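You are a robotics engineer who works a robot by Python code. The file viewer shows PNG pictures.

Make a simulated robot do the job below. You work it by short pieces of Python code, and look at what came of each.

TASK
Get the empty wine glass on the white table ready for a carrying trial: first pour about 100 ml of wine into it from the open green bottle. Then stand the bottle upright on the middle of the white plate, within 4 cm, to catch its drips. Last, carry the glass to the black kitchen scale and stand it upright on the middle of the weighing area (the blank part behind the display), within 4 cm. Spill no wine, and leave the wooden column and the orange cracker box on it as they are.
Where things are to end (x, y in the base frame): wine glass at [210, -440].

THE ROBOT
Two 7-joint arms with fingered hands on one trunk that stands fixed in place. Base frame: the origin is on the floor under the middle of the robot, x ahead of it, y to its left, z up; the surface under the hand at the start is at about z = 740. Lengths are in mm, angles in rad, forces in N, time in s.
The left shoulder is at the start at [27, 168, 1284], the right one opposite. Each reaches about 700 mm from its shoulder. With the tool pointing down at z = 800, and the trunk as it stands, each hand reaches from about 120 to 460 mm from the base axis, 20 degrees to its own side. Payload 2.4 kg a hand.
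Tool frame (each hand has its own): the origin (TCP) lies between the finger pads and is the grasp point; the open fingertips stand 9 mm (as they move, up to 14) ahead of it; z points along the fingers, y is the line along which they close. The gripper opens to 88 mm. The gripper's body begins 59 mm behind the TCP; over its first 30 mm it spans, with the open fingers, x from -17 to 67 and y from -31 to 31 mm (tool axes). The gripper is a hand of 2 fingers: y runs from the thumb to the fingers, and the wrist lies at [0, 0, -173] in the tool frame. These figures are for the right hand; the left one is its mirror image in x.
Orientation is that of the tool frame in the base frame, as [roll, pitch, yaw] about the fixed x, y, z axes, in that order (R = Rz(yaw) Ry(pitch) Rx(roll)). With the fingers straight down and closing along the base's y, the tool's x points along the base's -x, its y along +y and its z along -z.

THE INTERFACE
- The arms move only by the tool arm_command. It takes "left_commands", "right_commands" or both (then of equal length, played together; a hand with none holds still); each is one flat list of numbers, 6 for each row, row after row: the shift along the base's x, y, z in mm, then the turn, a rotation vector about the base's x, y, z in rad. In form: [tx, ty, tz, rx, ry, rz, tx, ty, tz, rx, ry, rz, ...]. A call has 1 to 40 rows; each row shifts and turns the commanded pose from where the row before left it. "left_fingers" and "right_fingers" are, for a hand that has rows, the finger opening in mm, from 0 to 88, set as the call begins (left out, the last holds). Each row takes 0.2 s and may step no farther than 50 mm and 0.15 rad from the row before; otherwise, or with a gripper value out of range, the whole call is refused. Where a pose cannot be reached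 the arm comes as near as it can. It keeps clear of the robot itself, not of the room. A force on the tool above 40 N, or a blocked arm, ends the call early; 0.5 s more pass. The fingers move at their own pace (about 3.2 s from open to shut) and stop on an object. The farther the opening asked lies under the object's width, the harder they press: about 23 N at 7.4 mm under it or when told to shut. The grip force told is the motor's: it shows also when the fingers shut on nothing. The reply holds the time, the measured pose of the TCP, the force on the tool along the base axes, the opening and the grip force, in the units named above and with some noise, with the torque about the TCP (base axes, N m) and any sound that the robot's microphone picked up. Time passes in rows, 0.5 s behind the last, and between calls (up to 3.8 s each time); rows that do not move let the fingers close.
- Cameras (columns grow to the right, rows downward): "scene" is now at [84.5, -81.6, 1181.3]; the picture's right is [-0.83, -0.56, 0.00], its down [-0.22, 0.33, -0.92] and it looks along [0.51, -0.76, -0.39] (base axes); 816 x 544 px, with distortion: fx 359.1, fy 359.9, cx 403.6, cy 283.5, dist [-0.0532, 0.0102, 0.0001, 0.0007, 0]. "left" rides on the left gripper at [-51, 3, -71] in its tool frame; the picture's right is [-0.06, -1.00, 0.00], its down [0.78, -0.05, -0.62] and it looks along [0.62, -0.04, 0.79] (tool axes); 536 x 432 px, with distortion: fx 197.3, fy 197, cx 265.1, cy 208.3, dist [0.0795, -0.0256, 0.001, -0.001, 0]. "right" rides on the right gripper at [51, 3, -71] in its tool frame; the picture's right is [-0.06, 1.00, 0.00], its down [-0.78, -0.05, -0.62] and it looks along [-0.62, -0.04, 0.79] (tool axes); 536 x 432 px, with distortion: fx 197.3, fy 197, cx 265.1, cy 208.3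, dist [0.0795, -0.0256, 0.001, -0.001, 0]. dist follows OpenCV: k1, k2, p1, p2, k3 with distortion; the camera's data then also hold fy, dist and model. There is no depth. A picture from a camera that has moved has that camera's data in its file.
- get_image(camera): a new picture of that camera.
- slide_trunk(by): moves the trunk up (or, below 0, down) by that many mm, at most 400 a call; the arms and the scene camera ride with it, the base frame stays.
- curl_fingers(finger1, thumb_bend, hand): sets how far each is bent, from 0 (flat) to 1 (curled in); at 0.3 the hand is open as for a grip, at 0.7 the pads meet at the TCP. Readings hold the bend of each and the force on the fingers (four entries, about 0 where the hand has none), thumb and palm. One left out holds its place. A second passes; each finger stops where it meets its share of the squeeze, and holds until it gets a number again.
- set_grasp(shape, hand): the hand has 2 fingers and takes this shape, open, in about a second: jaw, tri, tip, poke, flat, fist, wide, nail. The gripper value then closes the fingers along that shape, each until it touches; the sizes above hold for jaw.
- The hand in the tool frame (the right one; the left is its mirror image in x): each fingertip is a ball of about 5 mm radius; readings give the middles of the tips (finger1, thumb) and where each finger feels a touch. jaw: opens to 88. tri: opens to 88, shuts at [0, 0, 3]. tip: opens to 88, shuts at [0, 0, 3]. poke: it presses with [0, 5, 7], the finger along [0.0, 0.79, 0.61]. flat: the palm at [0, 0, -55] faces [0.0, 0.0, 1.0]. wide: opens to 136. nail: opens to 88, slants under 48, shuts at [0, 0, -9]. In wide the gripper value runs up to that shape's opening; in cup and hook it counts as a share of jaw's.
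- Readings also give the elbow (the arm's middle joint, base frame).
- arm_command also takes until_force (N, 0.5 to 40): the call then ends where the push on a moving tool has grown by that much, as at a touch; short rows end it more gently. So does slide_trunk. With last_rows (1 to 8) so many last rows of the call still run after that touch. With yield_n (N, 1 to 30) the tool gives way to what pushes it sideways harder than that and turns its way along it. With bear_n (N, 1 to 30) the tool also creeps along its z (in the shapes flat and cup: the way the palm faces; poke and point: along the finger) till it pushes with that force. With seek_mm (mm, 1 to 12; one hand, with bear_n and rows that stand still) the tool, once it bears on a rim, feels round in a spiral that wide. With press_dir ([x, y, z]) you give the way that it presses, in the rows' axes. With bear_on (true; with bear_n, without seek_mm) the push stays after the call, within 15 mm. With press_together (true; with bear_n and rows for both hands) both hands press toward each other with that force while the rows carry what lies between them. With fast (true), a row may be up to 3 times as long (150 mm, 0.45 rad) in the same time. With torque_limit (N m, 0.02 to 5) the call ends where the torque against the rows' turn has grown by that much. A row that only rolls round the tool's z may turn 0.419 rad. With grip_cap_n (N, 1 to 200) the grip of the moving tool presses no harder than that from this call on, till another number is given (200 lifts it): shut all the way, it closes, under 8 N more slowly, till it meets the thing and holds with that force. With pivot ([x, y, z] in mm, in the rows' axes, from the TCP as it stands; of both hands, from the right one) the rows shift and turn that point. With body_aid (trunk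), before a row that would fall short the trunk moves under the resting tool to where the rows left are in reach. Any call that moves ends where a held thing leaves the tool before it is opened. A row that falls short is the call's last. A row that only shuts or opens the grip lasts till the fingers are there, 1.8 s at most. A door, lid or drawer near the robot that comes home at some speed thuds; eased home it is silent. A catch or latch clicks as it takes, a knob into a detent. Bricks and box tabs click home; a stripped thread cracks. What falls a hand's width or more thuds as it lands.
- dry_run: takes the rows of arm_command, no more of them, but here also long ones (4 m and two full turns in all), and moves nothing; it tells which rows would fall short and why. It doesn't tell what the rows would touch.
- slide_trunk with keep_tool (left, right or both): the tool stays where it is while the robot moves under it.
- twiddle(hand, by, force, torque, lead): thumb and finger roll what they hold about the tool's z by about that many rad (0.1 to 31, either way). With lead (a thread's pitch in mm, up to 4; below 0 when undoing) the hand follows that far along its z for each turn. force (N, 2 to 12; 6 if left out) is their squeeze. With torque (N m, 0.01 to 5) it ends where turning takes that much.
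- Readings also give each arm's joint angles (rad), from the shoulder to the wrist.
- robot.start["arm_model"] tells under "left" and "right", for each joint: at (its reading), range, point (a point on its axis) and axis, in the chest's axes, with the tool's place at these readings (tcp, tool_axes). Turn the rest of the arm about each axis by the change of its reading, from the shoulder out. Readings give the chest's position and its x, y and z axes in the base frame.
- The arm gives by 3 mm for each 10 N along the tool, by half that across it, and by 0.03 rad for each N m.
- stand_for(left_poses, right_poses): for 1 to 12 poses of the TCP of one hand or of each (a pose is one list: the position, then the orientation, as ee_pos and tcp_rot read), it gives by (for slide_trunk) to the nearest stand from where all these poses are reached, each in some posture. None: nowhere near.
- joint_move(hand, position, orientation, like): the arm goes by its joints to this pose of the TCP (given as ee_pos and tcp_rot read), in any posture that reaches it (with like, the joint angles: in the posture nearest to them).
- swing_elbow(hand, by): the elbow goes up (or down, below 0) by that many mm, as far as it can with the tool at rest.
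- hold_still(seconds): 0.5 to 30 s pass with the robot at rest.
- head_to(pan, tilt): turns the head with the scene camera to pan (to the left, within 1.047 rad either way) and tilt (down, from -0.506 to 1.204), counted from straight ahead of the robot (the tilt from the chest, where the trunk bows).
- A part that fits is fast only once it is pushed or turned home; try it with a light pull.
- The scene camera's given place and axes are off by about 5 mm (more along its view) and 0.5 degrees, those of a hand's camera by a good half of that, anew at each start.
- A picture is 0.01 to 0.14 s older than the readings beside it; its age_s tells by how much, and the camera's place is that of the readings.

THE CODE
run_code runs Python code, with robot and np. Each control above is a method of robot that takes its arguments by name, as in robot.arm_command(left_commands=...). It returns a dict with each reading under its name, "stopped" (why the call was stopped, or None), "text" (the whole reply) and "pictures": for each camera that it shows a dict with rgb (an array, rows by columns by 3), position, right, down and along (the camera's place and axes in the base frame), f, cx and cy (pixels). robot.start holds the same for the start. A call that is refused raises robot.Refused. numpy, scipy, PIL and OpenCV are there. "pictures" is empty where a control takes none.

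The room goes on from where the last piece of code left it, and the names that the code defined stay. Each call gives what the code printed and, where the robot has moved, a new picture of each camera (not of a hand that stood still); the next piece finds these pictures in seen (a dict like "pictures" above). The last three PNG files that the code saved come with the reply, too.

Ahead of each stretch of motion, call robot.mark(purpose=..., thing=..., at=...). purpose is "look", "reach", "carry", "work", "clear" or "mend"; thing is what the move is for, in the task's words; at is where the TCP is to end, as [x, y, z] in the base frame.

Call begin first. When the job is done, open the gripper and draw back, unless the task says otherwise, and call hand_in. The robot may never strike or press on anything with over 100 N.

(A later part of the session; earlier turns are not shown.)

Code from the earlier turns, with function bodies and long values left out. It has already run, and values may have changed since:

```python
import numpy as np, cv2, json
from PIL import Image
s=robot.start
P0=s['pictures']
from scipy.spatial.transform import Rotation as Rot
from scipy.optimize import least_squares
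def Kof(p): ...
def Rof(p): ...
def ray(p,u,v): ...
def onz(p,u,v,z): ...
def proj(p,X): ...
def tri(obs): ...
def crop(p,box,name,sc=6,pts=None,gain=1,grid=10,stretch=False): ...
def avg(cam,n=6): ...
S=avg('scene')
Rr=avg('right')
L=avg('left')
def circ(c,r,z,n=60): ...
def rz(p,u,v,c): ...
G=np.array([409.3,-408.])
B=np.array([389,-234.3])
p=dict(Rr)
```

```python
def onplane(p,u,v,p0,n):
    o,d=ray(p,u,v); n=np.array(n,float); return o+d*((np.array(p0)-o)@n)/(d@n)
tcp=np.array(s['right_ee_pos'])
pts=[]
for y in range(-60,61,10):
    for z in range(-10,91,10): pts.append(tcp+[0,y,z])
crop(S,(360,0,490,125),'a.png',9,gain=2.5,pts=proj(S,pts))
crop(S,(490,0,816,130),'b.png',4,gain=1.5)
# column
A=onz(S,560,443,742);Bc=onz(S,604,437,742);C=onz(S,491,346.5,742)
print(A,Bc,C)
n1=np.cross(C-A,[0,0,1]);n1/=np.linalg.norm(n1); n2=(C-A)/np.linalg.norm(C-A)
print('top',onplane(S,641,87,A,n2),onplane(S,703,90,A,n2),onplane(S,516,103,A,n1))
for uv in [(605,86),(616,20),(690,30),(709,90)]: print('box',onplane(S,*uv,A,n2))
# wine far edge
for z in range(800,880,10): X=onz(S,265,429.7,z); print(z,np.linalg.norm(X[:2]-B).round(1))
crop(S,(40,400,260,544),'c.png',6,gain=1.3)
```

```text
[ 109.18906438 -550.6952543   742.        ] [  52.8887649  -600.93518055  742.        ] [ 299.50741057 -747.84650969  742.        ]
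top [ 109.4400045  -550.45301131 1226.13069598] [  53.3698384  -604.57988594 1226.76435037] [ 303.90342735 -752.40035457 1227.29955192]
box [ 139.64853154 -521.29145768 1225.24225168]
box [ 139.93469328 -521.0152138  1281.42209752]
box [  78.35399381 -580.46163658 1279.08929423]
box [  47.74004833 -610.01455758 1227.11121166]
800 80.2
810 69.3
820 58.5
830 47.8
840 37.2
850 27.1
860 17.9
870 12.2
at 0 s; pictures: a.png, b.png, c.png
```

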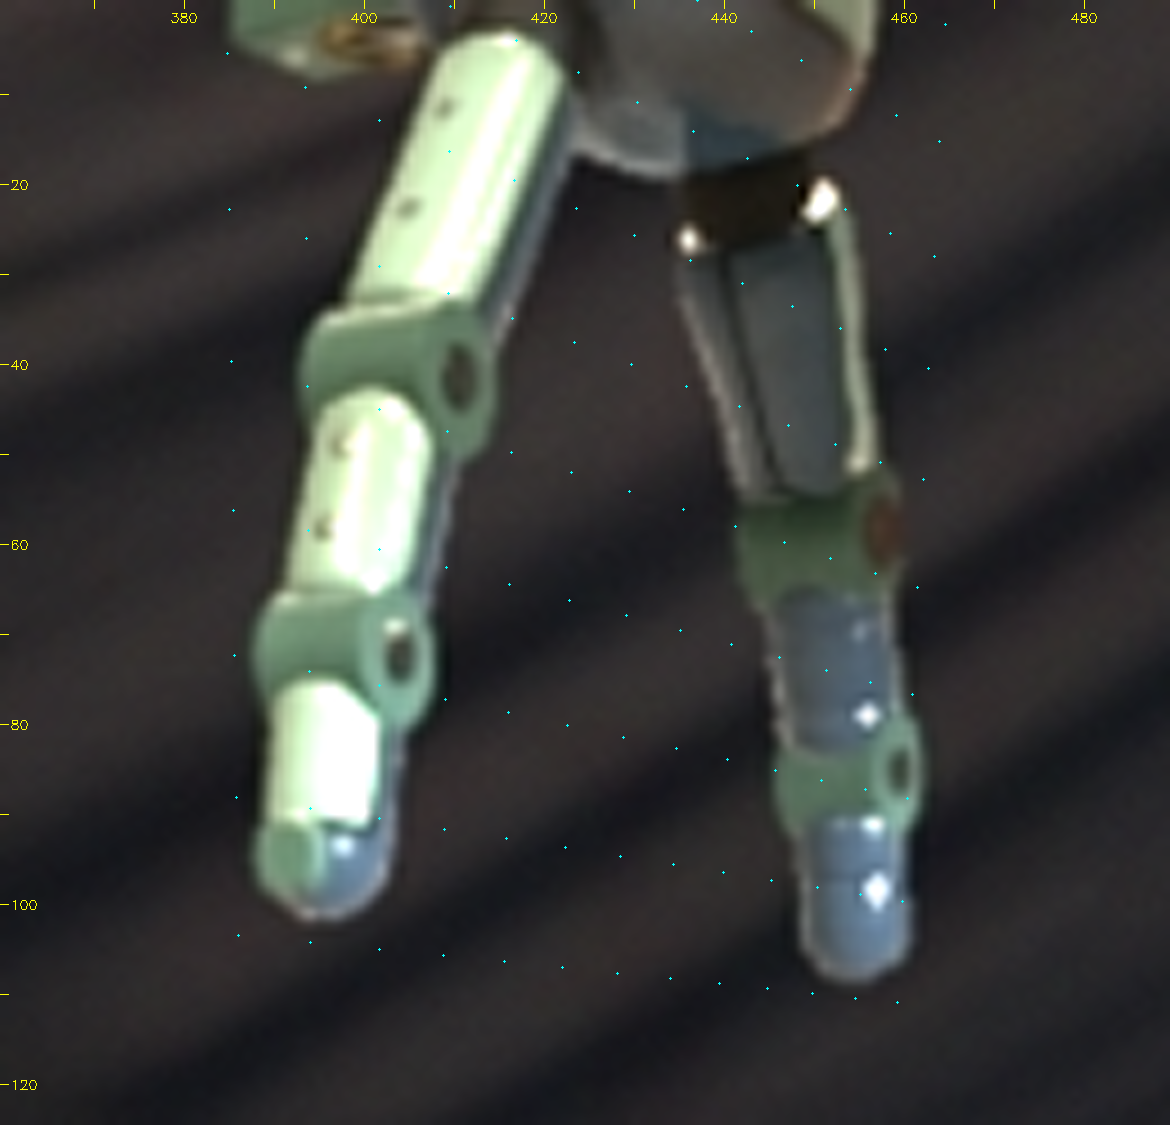

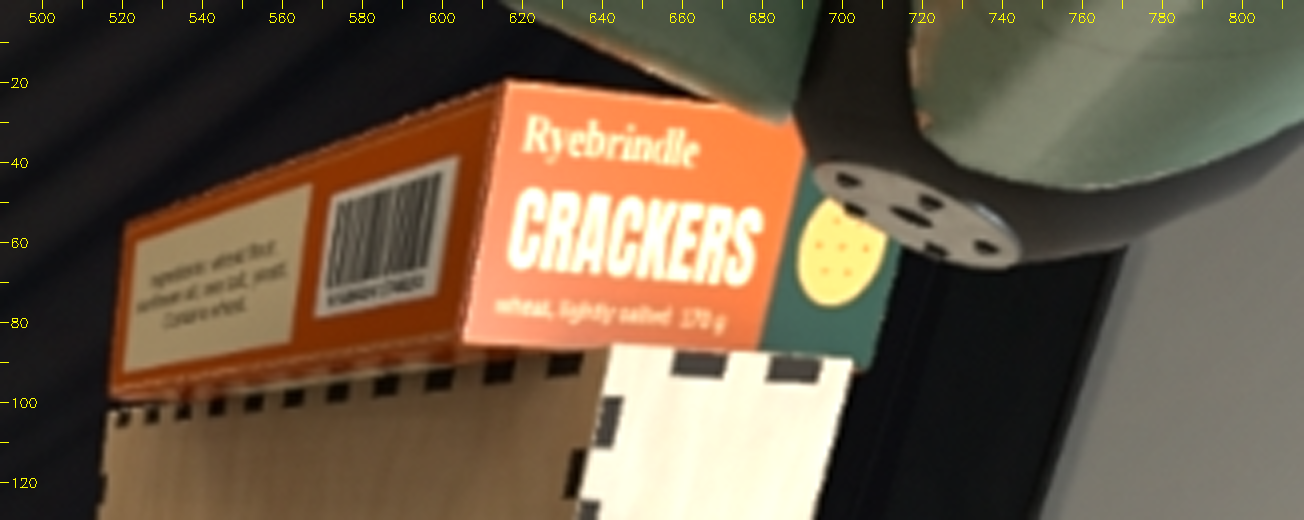

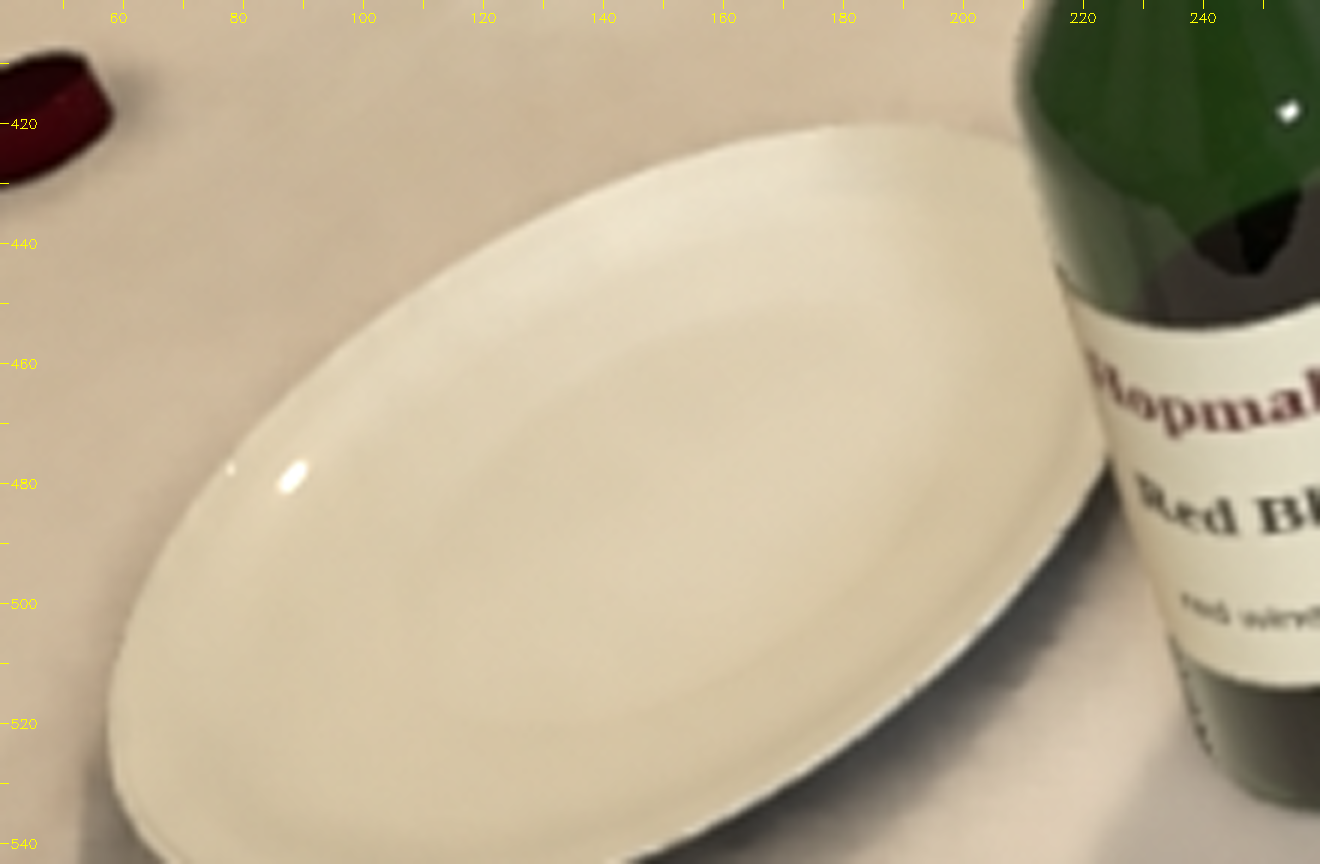

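```python
obs=[(S,u,v) for u,v in [(57.5,522),(65,493),(80,472.5),(100,454),(140,430),(186,420),(208,423.5),(223.5,479),(200,506),(170,529.5),(146,542.5),(65,541)]]+[(Rr,u,v) for u,v in [(306.7,190),(311,175.5),(318,168),(333,211.5),(315,206),(350,208.5),(360,157),(370,163),(374.5,171)]]+[(L,u,v) for u,v in [(329,45),(291,3),(305,32),(388,1),(360,34)]]
f=lambda q:[np.linalg.norm(onz(p,u,v,q[2])[:2]-q[:2])-q[3] for p,u,v in obs]
r=least_squares(f,[550,-160,760,100]);print('plate',r.x.round(1),np.round(r.fun,1)); PL=r.x[:2]
for uv in [(374,423),(506,403),(562,497),(396,531)]: print('scale',onz(S,*uv,764).round(0))
for uv in [(414,10),(404,41),(398,72),(396,95),(443,20),(450,59),(453.5,86),(454.5,103)]: print((onplane(S,*uv,tcp,[1,0,0])-tcp).round(0))
AM=s['arm_model']
def fk(h,q,cp=None,ca=None):
    m=AM[h]; Rc=np.eye(3);t=np.zeros(3);pts=[]
    for i in range(7):
        p=np.array(m['point'][i]);a=np.array(m['axis'][i]);a=a/np.linalg.norm(a)
        pts.append(Rc@p+t)
        Ri=Rot.from_rotvec(a*(q[i]-m['at'][i])).as_matrix()
        t=t+Rc@(p-Ri@p);Rc=Rc@Ri
    P=Rc@np.array(m['tcp'])+t; Rt=Rc@np.array(m['tool_axes']).T
    cp=np.array(s['chest position']) if cp is None else cp; Cx=np.array(s['chest axes'] if ca is None else ca).T
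    return cp+Cx@P,Cx@Rt,[cp+Cx@p for p in pts]
for h in ['left','right']:
    P,Rt,pts=fk(h,s[h+'_joint angles']);print(P,Rt.round(3),np.round(pts))
def side(h,az,pitch=0,up=True):
    a=np.radians(az);p=np.radians(pitch)
    z=np.array([np.cos(a)*np.cos(p),np.sin(a)*np.cos(p),-np.sin(p)]); u=np.array([np.cos(a)*np.sin(p),np.sin(a)*np.sin(p),np.cos(p)])
    x=u if (h=='right')==up else -u
    return np.c_[x,np.cross(z,x),z]
def rpy(R): return Rot.from_matrix(R).as_euler('xyz')
def pose(p,R): return [float(x) for x in list(p)+list(rpy(R))]
def tilt(R,az,th): 
    a=np.radians(az); return Rot.from_rotvec(np.array([np.cos(a),np.sin(a),0])*np.radians(th)).as_matrix()@R
for az in [-20,-30,-40]:
    R0=side('left',az); pd=np.array([np.sin(np.radians(az)),-np.cos(np.radians(az))])
    ps=[pose([*B,860],R0),pose([*(G-185*pd),965],tilt(R0,az,88)),pose([*PL,868],R0)]
    print(az,np.round(ps,2)); print(robot.stand_for(left_poses=ps)['text'])
```

```text
plate [ 540.5 -162.2  768.3   98.1] [ 1.   2.3  2.6  2.8  3.8  0.8 -0.9  0.8 -2.  -1.   0.3  0.8  1.3  4.5
  3.7 -5.9 -3.7 -4.1  3.6  2.4  0.5 -2.9 -2.7 -3.6 -1.4 -2.8]
scale [ 359. -408.  764.]
scale [ 204. -566.  764.]
scale [  86. -439.  764.]
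scale [ 235. -290.  764.]
[ 0. 24. 55.]
[ 0. 37. 33.]
[ 0. 45. 12.]
[ 0. 47. -4.]
[  0. -21.  58.]
[  0. -36.  31.]
[  0. -46.  11.]
[  0. -49.  -4.]
[ 380.37819339  -32.98808017 1237.43397278] [[-1.    -0.002  0.001]
 [-0.002  1.    -0.   ]
 [-0.001 -0.    -1.   ]] [[  27.  104. 1284.]
 [  27.  168. 1284.]
 [ 107.  181. 1292.]
 [ 296.  186. 1321.]
 [ 341.  121. 1350.]
 [ 380.  -33. 1411.]
 [ 380.  -33. 1355.]]
[ 250.78795219 -370.81096647 1210.49675955] [[-1.    -0.001  0.002]
 [-0.001  1.    -0.002]
 [-0.002 -0.002 -1.   ]] [[  27. -104. 1284.]
 [  27. -168. 1284.]
 [  22. -249. 1277.]
 [  36. -439. 1272.]
 [ 112. -435. 1310.]
 [ 250. -370. 1384.]
 [ 251. -371. 1329.]]
code6:31: UserWarning: Gimbal lock detected. Setting third angle to zero since it is not possible to uniquely determine all angles.
  ps=[pose([*B,860],R0),pose([*(G-185*pd),965],tilt(R0,az,88)),pose([*PL,868],R0)]
-20 [[ 3.8900e+02 -2.3430e+02  8.6000e+02  3.5000e-01  1.5700e+00  0.0000e+00]
 [ 4.7257e+02 -2.3416e+02  9.6500e+02  1.5700e+00  3.0000e-02  1.2200e+00]
 [ 5.4045e+02 -1.6225e+02  8.6800e+02  3.5000e-01  1.5700e+00  0.0000e+00]]
by: -400.0
-30 [[ 3.8900e+02 -2.3430e+02  8.6000e+02  5.2000e-01  1.5700e+00  0.0000e+00]
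 [ 5.0180e+02 -2.4779e+02  9.6500e+02  1.5700e+00  3.0000e-02  1.0500e+00]
 [ 5.4045e+02 -1.6225e+02  8.6800e+02  5.2000e-01  1.5700e+00  0.0000e+00]]
by: -400.0
-40 [[ 3.8900e+02 -2.3430e+02  8.6000e+02  7.0000e-01  1.5700e+00  0.0000e+00]
 [ 5.2822e+02 -2.6628e+02  9.6500e+02  1.5700e+00  3.0000e-02  8.7000e-01]
 [ 5.4045e+02 -1.6225e+02  8.6800e+02  7.0000e-01  1.5700e+00  0.0000e+00]]
by: -400.0
at 0 s; pictures: scene
```

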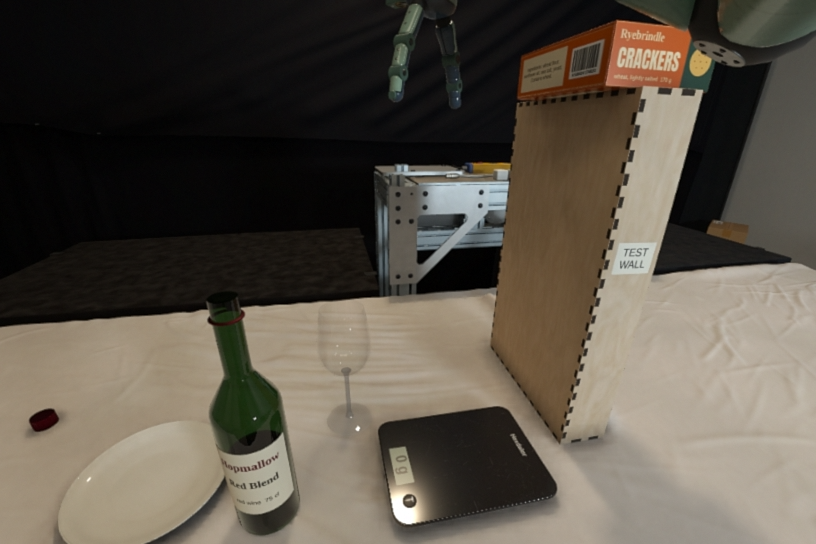

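```python
import warnings; warnings.filterwarnings('ignore')
np.set_printoptions(suppress=True,linewidth=200)
def pdir(az): return np.array([np.sin(np.radians(az)),-np.cos(np.radians(az))])
def sf(h,ps): return robot.stand_for(**{h+'_poses':ps})['text']
for az in [-10,-20,-30,-40,-50,-60,-70]:
    R0=side('left',az)
    ps=[pose([*B,860],R0),pose([*(G-185*pdir(az)),965],tilt(R0,az,88)),pose([*PL,868],R0)]
    print('L',az,[sf('left',[p]) for p in ps])
for up in [True,False]:
  for az in [20,10,0,-10,-20,-30]:
    R0=side('right',az,up=up)
    ps=[pose([*B,860],R0),pose([*(G-185*pdir(az)),965],tilt(R0,az,88)),pose([*PL,868],R0)]
    print('R',up,az,[sf('right',[p]) for p in ps])
for up in [True,False]:
  for az in [0,-20,-40,-60]:
    R0=side('right',az,up=up)
    ps=[pose([*G,892],R0),pose([210,-440,915],R0)]
    print('Rglass',up,az,[sf('right',[p]) for p in ps])
```

```text
L -10 ['by: -200.0', 'by: -300.0', 'by: -400.0']
L -20 ['by: -300.0', 'by: -300.0', 'by: -400.0']
L -30 ['by: -300.0', 'by: -400.0', 'by: -400.0']
L -40 ['by: -200.0', 'by: -400.0', 'by: -400.0']
L -50 ['by: -300.0', 'by: -400.0', 'by: -400.0']
L -60 ['by: -200.0', 'by: None', 'by: -400.0']
L -70 ['by: -300.0', 'by: None', 'by: -500.0']
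R True 20 ['by: -100.0', 'by: 0.0', 'by: -200.0']
R True 10 ['by: -100.0', 'by: 0.0', 'by: -200.0']
R True 0 ['by: -100.0', 'by: 0.0', 'by: -200.0']
R True -10 ['by: -100.0', 'by: 0.0', 'by: -200.0']
R True -20 ['by: -100.0', 'by: -100.0', 'by: -400.0']
R True -30 ['by: -100.0', 'by: -100.0', 'by: -500.0']
R False 20 ['by: -100.0', 'by: 0.0', 'by: -200.0']
R False 10 ['by: -100.0', 'by: 0.0', 'by: -200.0']
R False 0 ['by: -100.0', 'by: 0.0', 'by: -200.0']
R False -10 ['by: -100.0', 'by: 0.0', 'by: -200.0']
R False -20 ['by: -100.0', 'by: -100.0', 'by: -200.0']
R False -30 ['by: -100.0', 'by: -100.0', 'by: -200.0']
Rglass True 0 ['by: -200.0', 'by: -100.0']
Rglass True -20 ['by: -100.0', 'by: -100.0']
Rglass True -40 ['by: -100.0', 'by: 0.0']
Rglass True -60 ['by: -100.0', 'by: 0.0']
Rglass False 0 ['by: -200.0', 'by: -100.0']
Rglass False -20 ['by: -100.0', 'by: -100.0']
Rglass False -40 ['by: -100.0', 'by: 0.0']
Rglass False -60 ['by: -100.0', 'by: 0.0']
at 0 s; pictures: scene
```

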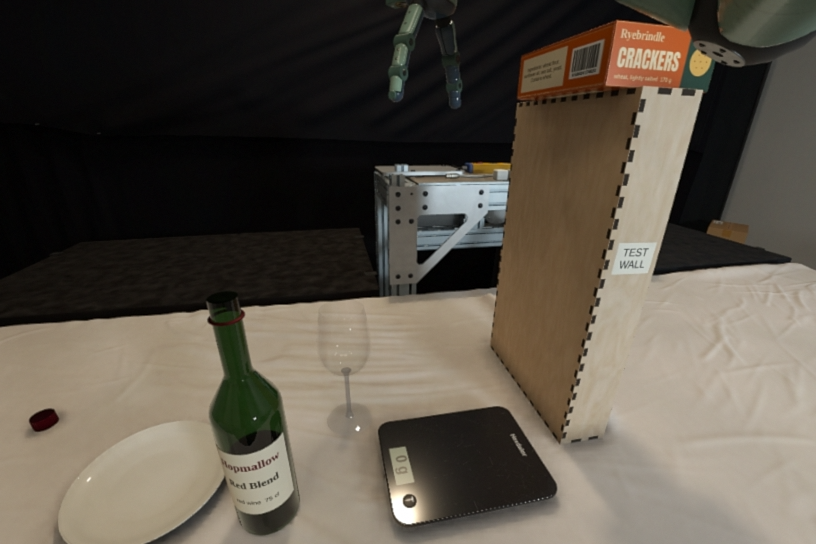

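```python
cp0=np.array(s['chest position'])
def ik(h,P,R,q0,by=0,w=0.02,elb=None):
    lo,hi=np.array(AM[h]['range']).T; cp=cp0+[0,0,by]
    def f(q):
        p,r,pts=fk(h,q,cp)
        e=[(p-P)/100,Rot.from_matrix(r@R.T).as_rotvec(),w*(q-q0)]
        if elb is not None: e.append((pts[3]-elb)/3000)
        return np.concatenate(e)
    r=least_squares(f,np.clip(q0,lo+1e-3,hi-1e-3),bounds=(lo,hi),max_nfev=60)
    p,rr,pts=fk(h,r.x,cp); return r.x,np.linalg.norm(p-P),np.linalg.norm(r.fun[3:6]),pts
def interp(P0_,R0_,P1,R1,n):
    rv=Rot.from_matrix(R1@R0_.T).as_rotvec()
    return [(np.array(P0_)+(np.array(P1)-P0_)*k/n,Rot.from_rotvec(rv*k/n).as_matrix()@R0_) for k in range(1,n+1)]
def sim(h,keys,by):
    q=np.array(s[h+'_joint angles']);P,R,_=fk(h,q,cp0+[0,0,by])
    for nm,P1,R1 in keys:
        for p,r in interp(P,R,P1,R1,8): q,e,er,pts=ik(h,p,r,q,by)
        P,R=np.array(P1),R1
        print(h,nm,q.round(2),round(e,1),round(er,3),'elbow',pts[3].round(),'wrist',pts[5].round())
def dirv(az): return np.array([np.cos(np.radians(az)),np.sin(np.radians(az))])
for by in [-250]:
    sim('left',[('pre',[*(B-70*dirv(-55)),860],side('left',-55)),('g',[*B,860],side('left',-55)),('pour',[*(G-185*pdir(-20)),965],tilt(side('left',-20),-20,88)),('plate',[*PL,868],side('left',-45))],by)
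for by in [-200]:
    sd=lambda az,p=0: side('right',az,p,False)
    sim('right',[('pre',[*(B-70*dirv(15)),860],sd(15)),('g',[*B,860],sd(15)),('pour',[*(G-185*pdir(-25)),965],tilt(sd(-25),-25,88)),('plate',[*PL,868],sd(10)),('back',[*(PL-70*dirv(10)),868],sd(10)),('preG',[*(G-80*dirv(-35)),890],sd(-35)),('G',[*G,890],sd(-35)),('scale',[210,-440,912],sd(-55))],by)
rs=[robot.get_image(camera='right') for i in range(4)]
print([k for k in rs[0]]); print([(r.get('clock'),r.get('right_ft_force')) for r in rs])
```

```text
left pre [ 0.07 -0.18 -0.66  1.9  -2.6   0.57 -2.16] 0.0 0.001 elbow [ 60. 103. 772.] wrist [249. -35. 860.]
left g [ 0.25 -0.34 -0.67  1.56 -2.6   0.46 -2.19] 0.0 0.0 elbow [103.  63. 795.] wrist [290. -93. 860.]
left pour [ 0.79 -0.3  -0.71  1.38 -2.86  0.58 -3.  ] 8.7 0.51 elbow [217.  72. 864.] wrist [366. -99. 972.]
left plate [ 0.68 -0.24 -0.5   1.1  -2.19  0.3  -2.37] 0.0 0.001 elbow [205.  90. 843.] wrist [418. -40. 868.]
right pre [-0.51  0.18  0.44  2.19  1.64 -0.53 -2.8 ] 0.0 0.002 elbow [ -86. -227.  844.] wrist [ 154. -297.  860.]
right g [-0.26  0.2   0.3   2.05  1.35 -0.49 -2.59] 0.0 0.0 elbow [ -22. -230.  824.] wrist [ 222. -279.  860.]
right pour [ 0.34 -0.4   0.31  2.01 -0.41 -0.57 -0.16] 0.0 0.001 elbow [129. -70. 852.] wrist [ 331. -167.  965.]
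right plate [ 0.36  0.43 -0.41  1.58 -0.44 -0.25 -0.63] 0.0 0.0 elbow [ 132. -272.  856.] wrist [ 370. -192.  868.]
right back [ 0.09  0.53 -0.32  1.88 -0.45 -0.31 -0.61] 0.0 0.0 elbow [  68. -296.  848.] wrist [ 301. -204.  868.]
right preG [-0.34  0.27  0.25  2.24 -0.76 -0.66 -0.56] 0.0 0.0 elbow [ -42. -247.  833.] wrist [ 202. -263.  890.]
right G [-0.1   0.41  0.24  1.94 -0.66 -0.62 -0.55] 0.0 0.0 elbow [  24. -282.  837.] wrist [ 268. -309.  890.]
right scale [-0.64  0.11  0.61  2.44 -0.74 -0.72 -0.48] 0.0 0.0 elbow [-120. -214.  860.] wrist [ 111. -298.  912.]
['stopped', 'text', 'taken', 'pictures']
[(None, None), (None, None), (None, None), (None, None)]
at 0 s; pictures: none, as the robot has not moved
```

```python
sd=lambda az,p=0: side('right',az,p,False)
def rows_of(P,R,poses):
    out=[]
    for p,r in poses:
        out+=list(np.array(p)-P)+list(Rot.from_matrix(r@R.T).as_rotvec()); P,R=np.array(p,float),r
    return [float(x) for x in out]
def cur(r,h='right'): return np.array(r[h+'_ee_pos']),Rot.from_euler('xyz',r[h+'_tcp_rot']).as_matrix()
P,R=cur(s)
for dz in [100,150,200]:
    keys=[([*(B-70*dirv(10)),860+dz],sd(10)),([*B,860+dz],sd(10)),([*B,920+dz],sd(10)),([*(G-185*pdir(-30)),965+dz],tilt(sd(-30),-30,90)),([*PL,920+dz],sd(0)),([*PL,868+dz],sd(0)),([*(PL-70*dirv(0)),868+dz],sd(0)),([*(G-80*dirv(-35)),890+dz],sd(-35)),([*G,890+dz],sd(-35)),([210,-440,912+dz],sd(-55))]
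    r=robot.dry_run(right_commands=rows_of(P,R,keys)); print(dz,r['text'])
print(r.keys())
```

```text
100 right hand would fall short: row 4 (row 4: the arm would meet the robot's body; short by 46.0 mm and 0.628 rad; another posture of the arm reaches the last pose; with body_aid the robot looks for a place from which the rows are in reach)
right fingertips at the last pose, as now bent (base frame): [[250.0, -415.0, 1012.0], [169.0, -471.0, 1012.0]]
150 right hand would fall short: row 4 (row 4: the arm would meet the robot's body; short by 54.0 mm and 0.733 rad; another posture of the arm reaches the last pose; with body_aid the robot looks for a place from which the rows are in reach)
right fingertips at the last pose, as now bent (base frame): [[250.0, -415.0, 1062.0], [169.0, -471.0, 1062.0]]
200 right hand would fall short: row 1, 4 (row 1: joint 4 at its end (1 is at the shoulder); short by 110.0 mm and 0.838 rad; another posture of the arm reaches the last pose; with body_aid the robot looks for a place from which the rows are in reach)
right fingertips at the last pose, as now bent (base frame): [[250.0, -415.0, 1112.0], [169.0, -471.0, 1112.0]]
dict_keys(['stopped', 'text', 'right hand would fall short', 'right fingertips at the last pose, as now bent (base frame)', 'pictures'])
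at 0 s; pictures: scene
```

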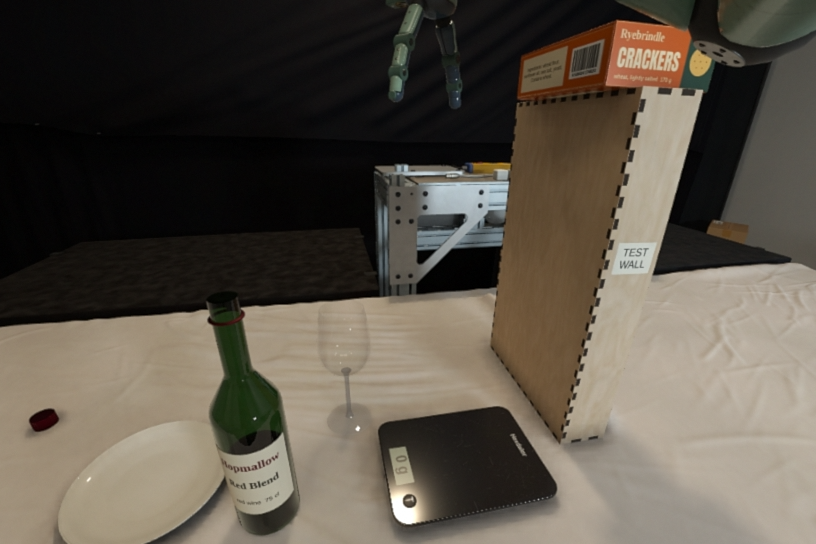

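```python
def dr(keys,h='right',PR=None):
    P,R=PR if PR else cur(s,h)
    r=robot.dry_run(**{h+'_commands':rows_of(P,R,keys)}); return r['text'].split('\n')[0][:170]
for pt in [0,15]:
 for dz in [60,100,140]:
  for az in [10,0,-10,-20,-30]:
    keys=[([*(B-70*dirv(10)),860+dz],sd(10,pt)),([*B,860+dz],sd(10,pt)),([*B,920+dz],sd(10,pt)),([*(G-185*pdir(az)),965+dz],tilt(sd(az,pt),az,90)),([*PL,920+dz],sd(0,pt)),([*PL,868+dz],sd(0,pt)),([*(PL-70*dirv(0)),868+dz],sd(0,pt)),([*(G-80*dirv(-35)),890+dz],sd(-35,pt)),([*G,890+dz],sd(-35,pt)),([210,-440,912+dz],sd(-55,pt))]
    print(pt,dz,az,dr(keys))
```

```text
0 60 10 right hand would fall short: row 10 (row 10: the arm would meet the robot's body; short by 98.0 mm and 0.175 rad; another posture of the arm reaches the last pose; with b
0 60 0 right hand would fall short: row 10 (row 10: the arm would meet the robot's body; short by 90.0 mm and 0.157 rad; another posture of the arm reaches the last pose; with b
0 60 -10 right hand would fall short: row 4 (row 4: the arm would meet the robot's body; short by 5.0 mm and 0.105 rad; another posture of the arm reaches the last pose; with body
0 60 -20 every row is in reach
0 60 -30 every row is in reach
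0 100 10 right hand would fall short: row 8, 9, 10 (row 8: the arm would meet the robot's body; short by 83.0 mm and 0.209 rad; another posture of the arm reaches the last pose; w
0 100 0 right hand would fall short: row 8, 9, 10 (row 8: the arm would meet the robot's body; short by 85.0 mm and 0.209 rad; another posture of the arm reaches the last pose; w
0 100 -10 right hand would fall short: row 4 (row 4: the arm would meet the robot's body; short by 11.0 mm and 0.244 rad; another posture of the arm reaches the last pose; with bod
0 100 -20 every row is in reach
0 100 -30 right hand would fall short: row 4 (row 4: the arm would meet the robot's body; short by 46.0 mm and 0.628 rad; another posture of the arm reaches the last pose; with bod
0 140 10 right hand would fall short: row 10 (row 10: the arm would meet the robot's body; short by 89.0 mm and 0.157 rad; another posture of the arm reaches the last pose; with b
0 140 0 right hand would fall short: row 10 (row 10: the arm would meet the robot's body; short by 89.0 mm and 0.157 rad; another posture of the arm reaches the last pose; with b
0 140 -10 every row is in reach
0 140 -20 right hand would fall short: row 4 (row 4: the arm would meet the robot's body; short by 34.0 mm and 0.593 rad; another posture of the arm reaches the last pose; with bod
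0 140 -30 right hand would fall short: row 4 (row 4: the arm would meet the robot's body; short by 54.0 mm and 0.733 rad; another posture of the arm reaches the last pose; with bod
15 60 10 right hand would fall short: row 10 (row 10: the arm would meet the robot's body; short by 9.0 mm and 0.017 rad; another posture of the arm reaches the last pose; with bo
15 60 0 right hand would fall short: row 10 (row 10: the arm would meet the robot's body; short by 19.0 mm and 0.035 rad; another posture of the arm reaches the last pose; with b
15 60 -10 right hand would fall short: row 10 (row 10: the arm would meet the robot's body; short by 28.0 mm and 0.052 rad; another posture of the arm reaches the last pose; with b
15 60 -20 right hand would fall short: row 10 (row 10: the arm would meet the robot's body; short by 26.0 mm and 0.052 rad; another posture of the arm reaches the last pose; with b
15 60 -30 right hand would fall short: row 4 (row 4: the arm would meet the robot's body; short by 3.0 mm and 0.052 rad; another posture of the arm reaches the last pose; with body
15 100 10 every row is in reach
15 100 0 every row is in reach
15 100 -10 every row is in reach
15 100 -20 every row is in reach
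15 100 -30 right hand would fall short: row 4 (row 4: the arm would meet the robot's body; short by 10.0 mm and 0.14 rad; another posture of the arm reaches the last pose; with body
15 140 10 every row is in reach
15 140 0 every row is in reach
15 140 -10 every row is in reach
15 140 -20 every row is in reach
15 140 -30 right hand would fall short: row 4 (row 4: the arm would meet the robot's body; short by 14.0 mm and 0.192 rad; another posture of the arm reaches the last pose; with bod
at 0 s; pictures: scene
```

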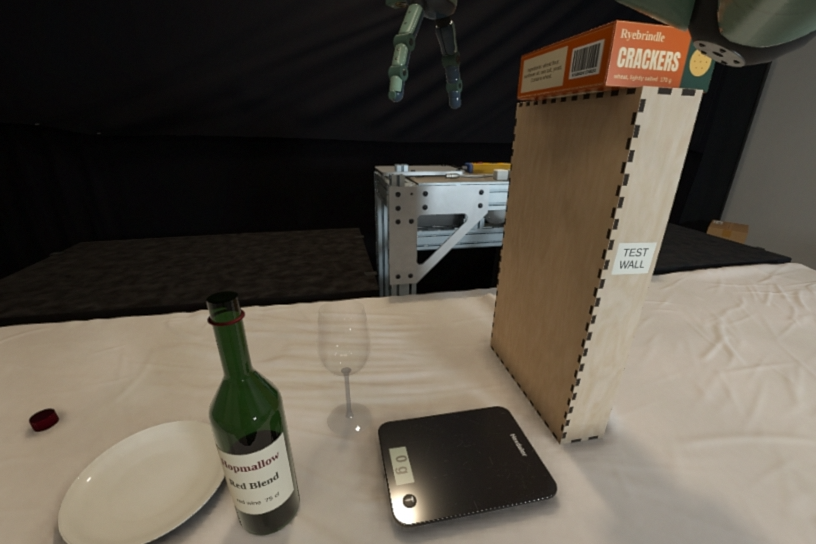

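```python
def segd(a,b,c,d):
    t=np.linspace(0,1,60)[:,None]; X=a+(b-a)*t; Y=c+(d-c)*t
    return np.sqrt(((X[:,None]-Y[None])**2).sum(-1)).min()
def sim2(keys,by=0,verbose=False):
    h='right';q=np.array(s[h+'_joint angles']);P,R,_=fk(h,q,cp0+[0,0,by]);out=[]
    for P1,R1 in keys:
        for p,r in interp(P,R,P1,R1,8): q,e,er,pts=ik(h,p,r,q,by)
        P,R=np.array(P1),R1; out.append((q,pts))
        if verbose: print('   ',q.round(2),round(e,1),round(er,3),'elbow',pts[3].round(),'wrist',pts[5].round())
    return out
for pt,dz in [(20,0),(15,40)]:
  for ag in [0,15]:
   for az in [-20,-30,-40]:
    keys=[([*(B-70*dirv(ag)),895],sd(ag,pt)),([*B,870],sd(ag,pt)),([*B,920],sd(ag,pt)),([*(G-175*pdir(az)),975],tilt(sd(az,pt),az,92)),([*PL,930],sd(0,pt)),([*PL,872],sd(0,pt)),([*(PL-70*dirv(0)),900],sd(0,pt)),([*(G-80*dirv(-35)),915],sd(-35,pt)),([*G,890],sd(-35,pt)),([210,-440,912],sd(-55,pt))]
    print(pt,dz,ag,az,dr([(np.array(p)+[0,0,dz],r) for p,r in keys]))
    o=sim2(keys,-dz,verbose=(az==-30 and ag==0)); pts=o[3][1]; cam=S['position']-[0,0,dz]
    print('  clear',[(z,round(segd(cam,np.array([*G,z]),pts[3],pts[5])),round(segd(cam,np.array([*G,z]),pts[1],pts[3]))) for z in [843,880,968]],pts[3].round())
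```

```text
20 0 0 -20 every row is in reach
  clear [(843, 22, 122), (880, 38, 122), (968, 82, 120)] [  51. -252. 1026.]
20 0 0 -30 every row is in reach
    [-0.49  0.24  0.04  1.83 -0.02 -0.1  -1.3 ] 0.0 0.0 elbow [ -79. -235. 1042.] wrist [ 156. -234.  954.]
    [-0.21  0.25 -0.03  1.54 -0.02 -0.08 -1.3 ] 0.0 0.0 elbow [  -7. -233. 1022.] wrist [ 226. -234.  929.]
    [-0.26  0.29 -0.02  1.78  0.01 -0.27 -1.28] 0.0 0.0 elbow [ -20. -246. 1027.] wrist [ 226. -234.  979.]
    [ 0.13  0.1   0.09  1.39  0.72  0.11 -0.6 ] 0.0 0.0 elbow [  81. -197. 1019.] wrist [ 326. -226.  973.]
    [ 0.32  0.04 -0.08  1.22 -0.15 -0.29 -1.35] 0.0 0.0 elbow [ 131. -177. 1033.] wrist [ 378. -162.  989.]
    [ 0.41 -0.02  0.02  0.84 -0.23  0.   -1.37] 0.0 0.0 elbow [ 153. -163. 1043.] wrist [ 378. -162.  931.]
    [ 0.06  0.03 -0.06  1.43 -0.17 -0.24 -1.35] 0.0 0.0 elbow [  63. -174. 1014.] wrist [ 308. -162.  959.]
    [-0.18 -0.13  0.5   1.76 -0.3  -0.31 -1.26] 0.0 0.0 elbow [  -5. -146. 1015.] wrist [ 211. -269.  974.]
    [ 0.1   0.02  0.55  1.34 -0.32 -0.2  -1.25] 0.0 0.0 elbow [  69. -189. 1016.] wrist [ 276. -315.  949.]
    [-0.3  -0.26  0.83  1.87 -0.29 -0.26 -1.18] 0.0 0.0 elbow [ -42. -120. 1025.] wrist [ 117. -307.  971.]
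  clear [(843, 37, 92), (880, 51, 92), (968, 89, 93)] [  81. -197. 1019.]
20 0 0 -40 every row is in reach
  clear [(843, 49, 57), (880, 60, 59), (968, 92, 63)] [ 120. -161. 1029.]
20 0 15 -20 right hand would fall short: row 10 (row 10: the arm would meet the robot's body; short by 61.0 mm and 0.105 rad; another posture of the arm reaches the last pose; with b
  clear [(843, 17, 131), (880, 33, 131), (968, 78, 129)] [  57. -283. 1039.]
20 0 15 -30 right hand would fall short: row 10 (row 10: the arm would meet the robot's body; short by 80.0 mm and 0.14 rad; another posture of the arm reaches the last pose; with bo
  clear [(843, 28, 105), (880, 43, 105), (968, 83, 104)] [  81. -229. 1024.]
20 0 15 -40 right hand would fall short: row 10 (row 10: the arm would meet the robot's body; short by 78.0 mm and 0.14 rad; another posture of the arm reaches the last pose; with bo
  clear [(843, 34, 75), (880, 48, 76), (968, 83, 79)] [ 115. -200. 1028.]
15 40 0 -20 every row is in reach
  clear [(843, 31, 100), (880, 44, 100), (968, 82, 100)] [  50. -184.  973.]
15 40 0 -30 every row is in reach
    [-0.54  0.24  0.07  1.96  0.02 -0.1  -1.34] 0.0 0.0 elbow [ -90. -233. 1007.] wrist [ 152. -234.  940.]
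    [-0.26  0.24  0.01  1.68  0.02 -0.09 -1.35] 0.0 0.0 elbow [ -20. -233.  984.] wrist [ 222. -234.  915.]
    [-0.29  0.28  0.03  1.9   0.04 -0.28 -1.33] 0.0 0.0 elbow [ -28. -244.  988.] wrist [ 222. -234.  965.]
    [ 0.17 -0.15  0.33  1.56  0.6  -0.09 -0.75] 0.0 0.0 elbow [  90. -136.  981.] wrist [ 330. -212.  973.]
    [ 0.29  0.03 -0.06  1.36 -0.12 -0.32 -1.41] 0.0 0.0 elbow [ 123. -174.  989.] wrist [ 373. -162.  975.]
    [ 0.33 -0.01 -0.    1.06 -0.16 -0.06 -1.42] 0.0 0.0 elbow [ 134. -165.  994.] wrist [ 373. -162.  917.]
    [ 0.02  0.02 -0.04  1.57 -0.14 -0.26 -1.41] 0.0 0.0 elbow [  54. -172.  973.] wrist [ 303. -162.  945.]
    [-0.2  -0.16  0.51  1.89 -0.26 -0.32 -1.33] 0.0 0.0 elbow [  -9. -139.  976.] wrist [ 207. -266.  960.]
    [ 0.07 -0.    0.56  1.49 -0.27 -0.22 -1.32] 0.0 0.0 elbow [  61. -182.  974.] wrist [ 272. -312.  935.]
    [-0.31 -0.29  0.84  1.99 -0.25 -0.26 -1.24] 0.0 0.0 elbow [ -44. -110.  988.] wrist [ 114. -303.  957.]
  clear [(843, 55, 67), (880, 66, 68), (968, 97, 70)] [  90. -136.  981.]
15 40 0 -40 right hand would fall short: row 4 (row 4: the arm would meet the robot's body; short by 11.0 mm and 0.122 rad; another posture of the arm reaches the last pose; with bod
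  clear [(843, 73, 35), (880, 82, 37), (968, 106, 41)] [ 133. -109. 1000.]
15 40 15 -20 right hand would fall short: row 10 (row 10: the arm would meet the robot's body; short by 72.0 mm and 0.122 rad; another posture of the arm reaches the last pose; with b
  clear [(843, 35, 89), (880, 47, 89), (968, 82, 90)] [  56. -159.  974.]
15 40 15 -30 right hand would fall short: row 10 (row 10: the arm would meet the robot's body; short by 81.0 mm and 0.14 rad; another posture of the arm reaches the last pose; with bo
  clear [(843, 60, 58), (880, 70, 59), (968, 99, 61)] [  97. -118.  986.]
15 40 15 -40 right hand would fall short: row 8 (row 8: the arm would meet the robot's body; short by 141.0 mm and 0.367 rad; another posture of the arm reaches the last pose; with bo
  clear [(843, 70, 39), (880, 79, 41), (968, 105, 45)] [ 130. -117.  997.]
at 0 s; pictures: scene
```

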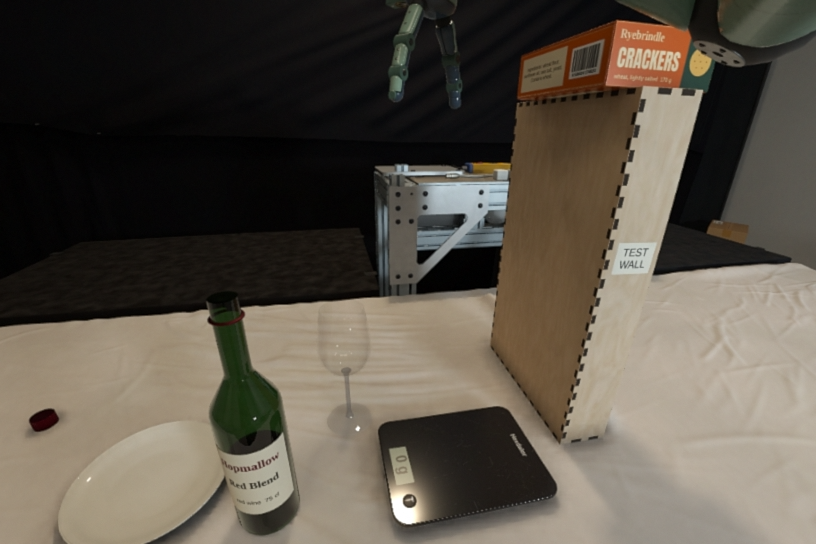

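```python
def ease(n): 
    t=np.arange(1,n+1)/n; return t*t*(3-2*t)
def path(P,R,P1,R1,n,ctrl=(),ts=None):
    C=[np.array(P,float)]+[np.array(c,float) for c in ctrl]+[np.array(P1,float)]
    rv=Rot.from_matrix(R1@R.T).as_rotvec();out=[]
    for t in (ease(n) if ts is None else ts):
        c=C
        while len(c)>1: c=[a*(1-t)+b*t for a,b in zip(c,c[1:])]
        out.append((c[0],Rot.from_rotvec(rv*t).as_matrix()@R))
    return out
CP,CR=cur(s)
def show(r):
    print({k.replace('right_',''):(np.round(v,3).tolist() if not isinstance(v,(str,type(None))) else v) for k,v in r.items() if k in ('stopped','clock','chest position','right_ee_pos','right_ft_force','right_moment','right_gripper_width','right_grip_force','right_joint angles','right_elbow')})
def go(poses,quiet=False,**kw):
    global CP,CR,last
    rows=rows_of(CP,CR,poses); last=robot.arm_command(right_commands=rows,**kw)
    if last['stopped']: CP,CR=cur(last)
    else: CP,CR=np.array(poses[-1][0],float),poses[-1][1]
    p,r=cur(last)
    if not quiet: show(last); print('err',(p-CP).round(1),Rot.from_matrix(r@CR.T).as_rotvec().round(4))
    return last
AG,PT=-3,18
Rg=sd(AG,PT);Pg=np.array([*B,868.]);Ppre=Pg-85*Rg[:,2]
ps=path(CP,CR,Ppre,Rg,16)
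rest=[(Pg,Rg),([*B,920],Rg),([*(G-175*pdir(-33)),975],tilt(sd(-33,PT),-33,92)),([*PL,930],sd(0,PT)),([*PL,868],sd(0,PT))]
t=dr(ps+rest);print(t)
if t.startswith('every'):
    robot.mark(purpose='reach',thing='green bottle',at=Pg.tolist())
    go(ps,right_fingers=88)
```

```text
every row is in reach
{'stopped': None, 'clock': 4.2, 'ee_pos': [305.1, -229.4, 894.5], 'ft_force': [0.2, 0.1, -0.6], 'moment': [0.01, 0.02, 0.0], 'gripper_width': 87.9, 'grip_force': 0.0, 'joint angles': [-0.538, 0.138, 0.075, 1.854, -0.33, -0.045, -1.073], 'elbow': [-93.8, -206.8, 1045.9], 'chest position': [10.0, -1.3, 1283.0]}
err [-3.2  0.7  0.2] [-0.0013  0.0027 -0.0026]
at 4 s; pictures: scene, right
```

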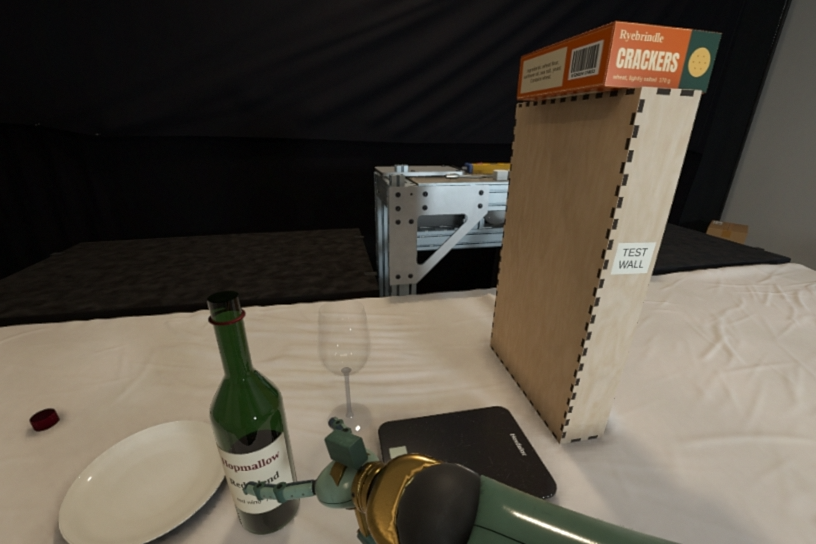

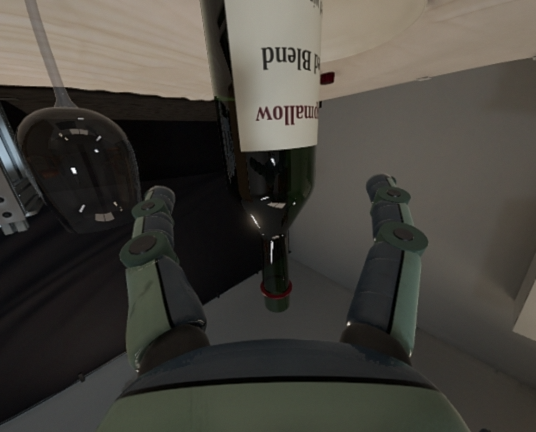

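```python
S1=avg('scene');R1=avg('right');L1=avg('left')
print(R1['position'],S1['position'],L1['position'])
P,R=cur(last)
for v in [(51,3,-71),(-51,3,-71),(0,0,0),(0,-49,3),(0,49,3),(0,0,-59),(0,0,-173)]:
    print(v,proj(S1,P+R@np.array(v)).round(),proj(S,cur(s)[0]+cur(s)[1]@np.array(v)).round(),proj(L1,P+R@np.array(v)).round())
crop(S1,(200,390,460,544),'a.png',5,gain=1.5)
crop(R1,(0,0,350,330),'b.png',4,gain=2.2)
crop(L1,(310,40,536,200),'c.png',6,gain=1.6)
```

```text
[ 223.2 -222.2  868.2] [  83.7  -80.3 1181.1] [ 433.   -32.5 1306.6]
(51, 3, -71) [[362. 529.]] [[492. -21.]] [[338. 168.]]
(-51, 3, -71) [[326. 429.]] [[376.   5.]] [[358. 176.]]
(0, 0, 0) [[299. 457.]] [[428.  95.]] [[358. 137.]]
(0, -49, 3) [[335. 426.]] [[454. 102.]] [[382. 138.]]
(0, 49, 3) [[252. 492.]] [[395.  94.]] [[335. 133.]]
(0, 0, -59) [[338. 475.]] [[430.  12.]] [[350. 166.]]
(0, 0, -173) [[451. 524.]] [[ 434. -183.]] [[337. 215.]]
at 4 s; pictures: a.png, b.png, c.png
```

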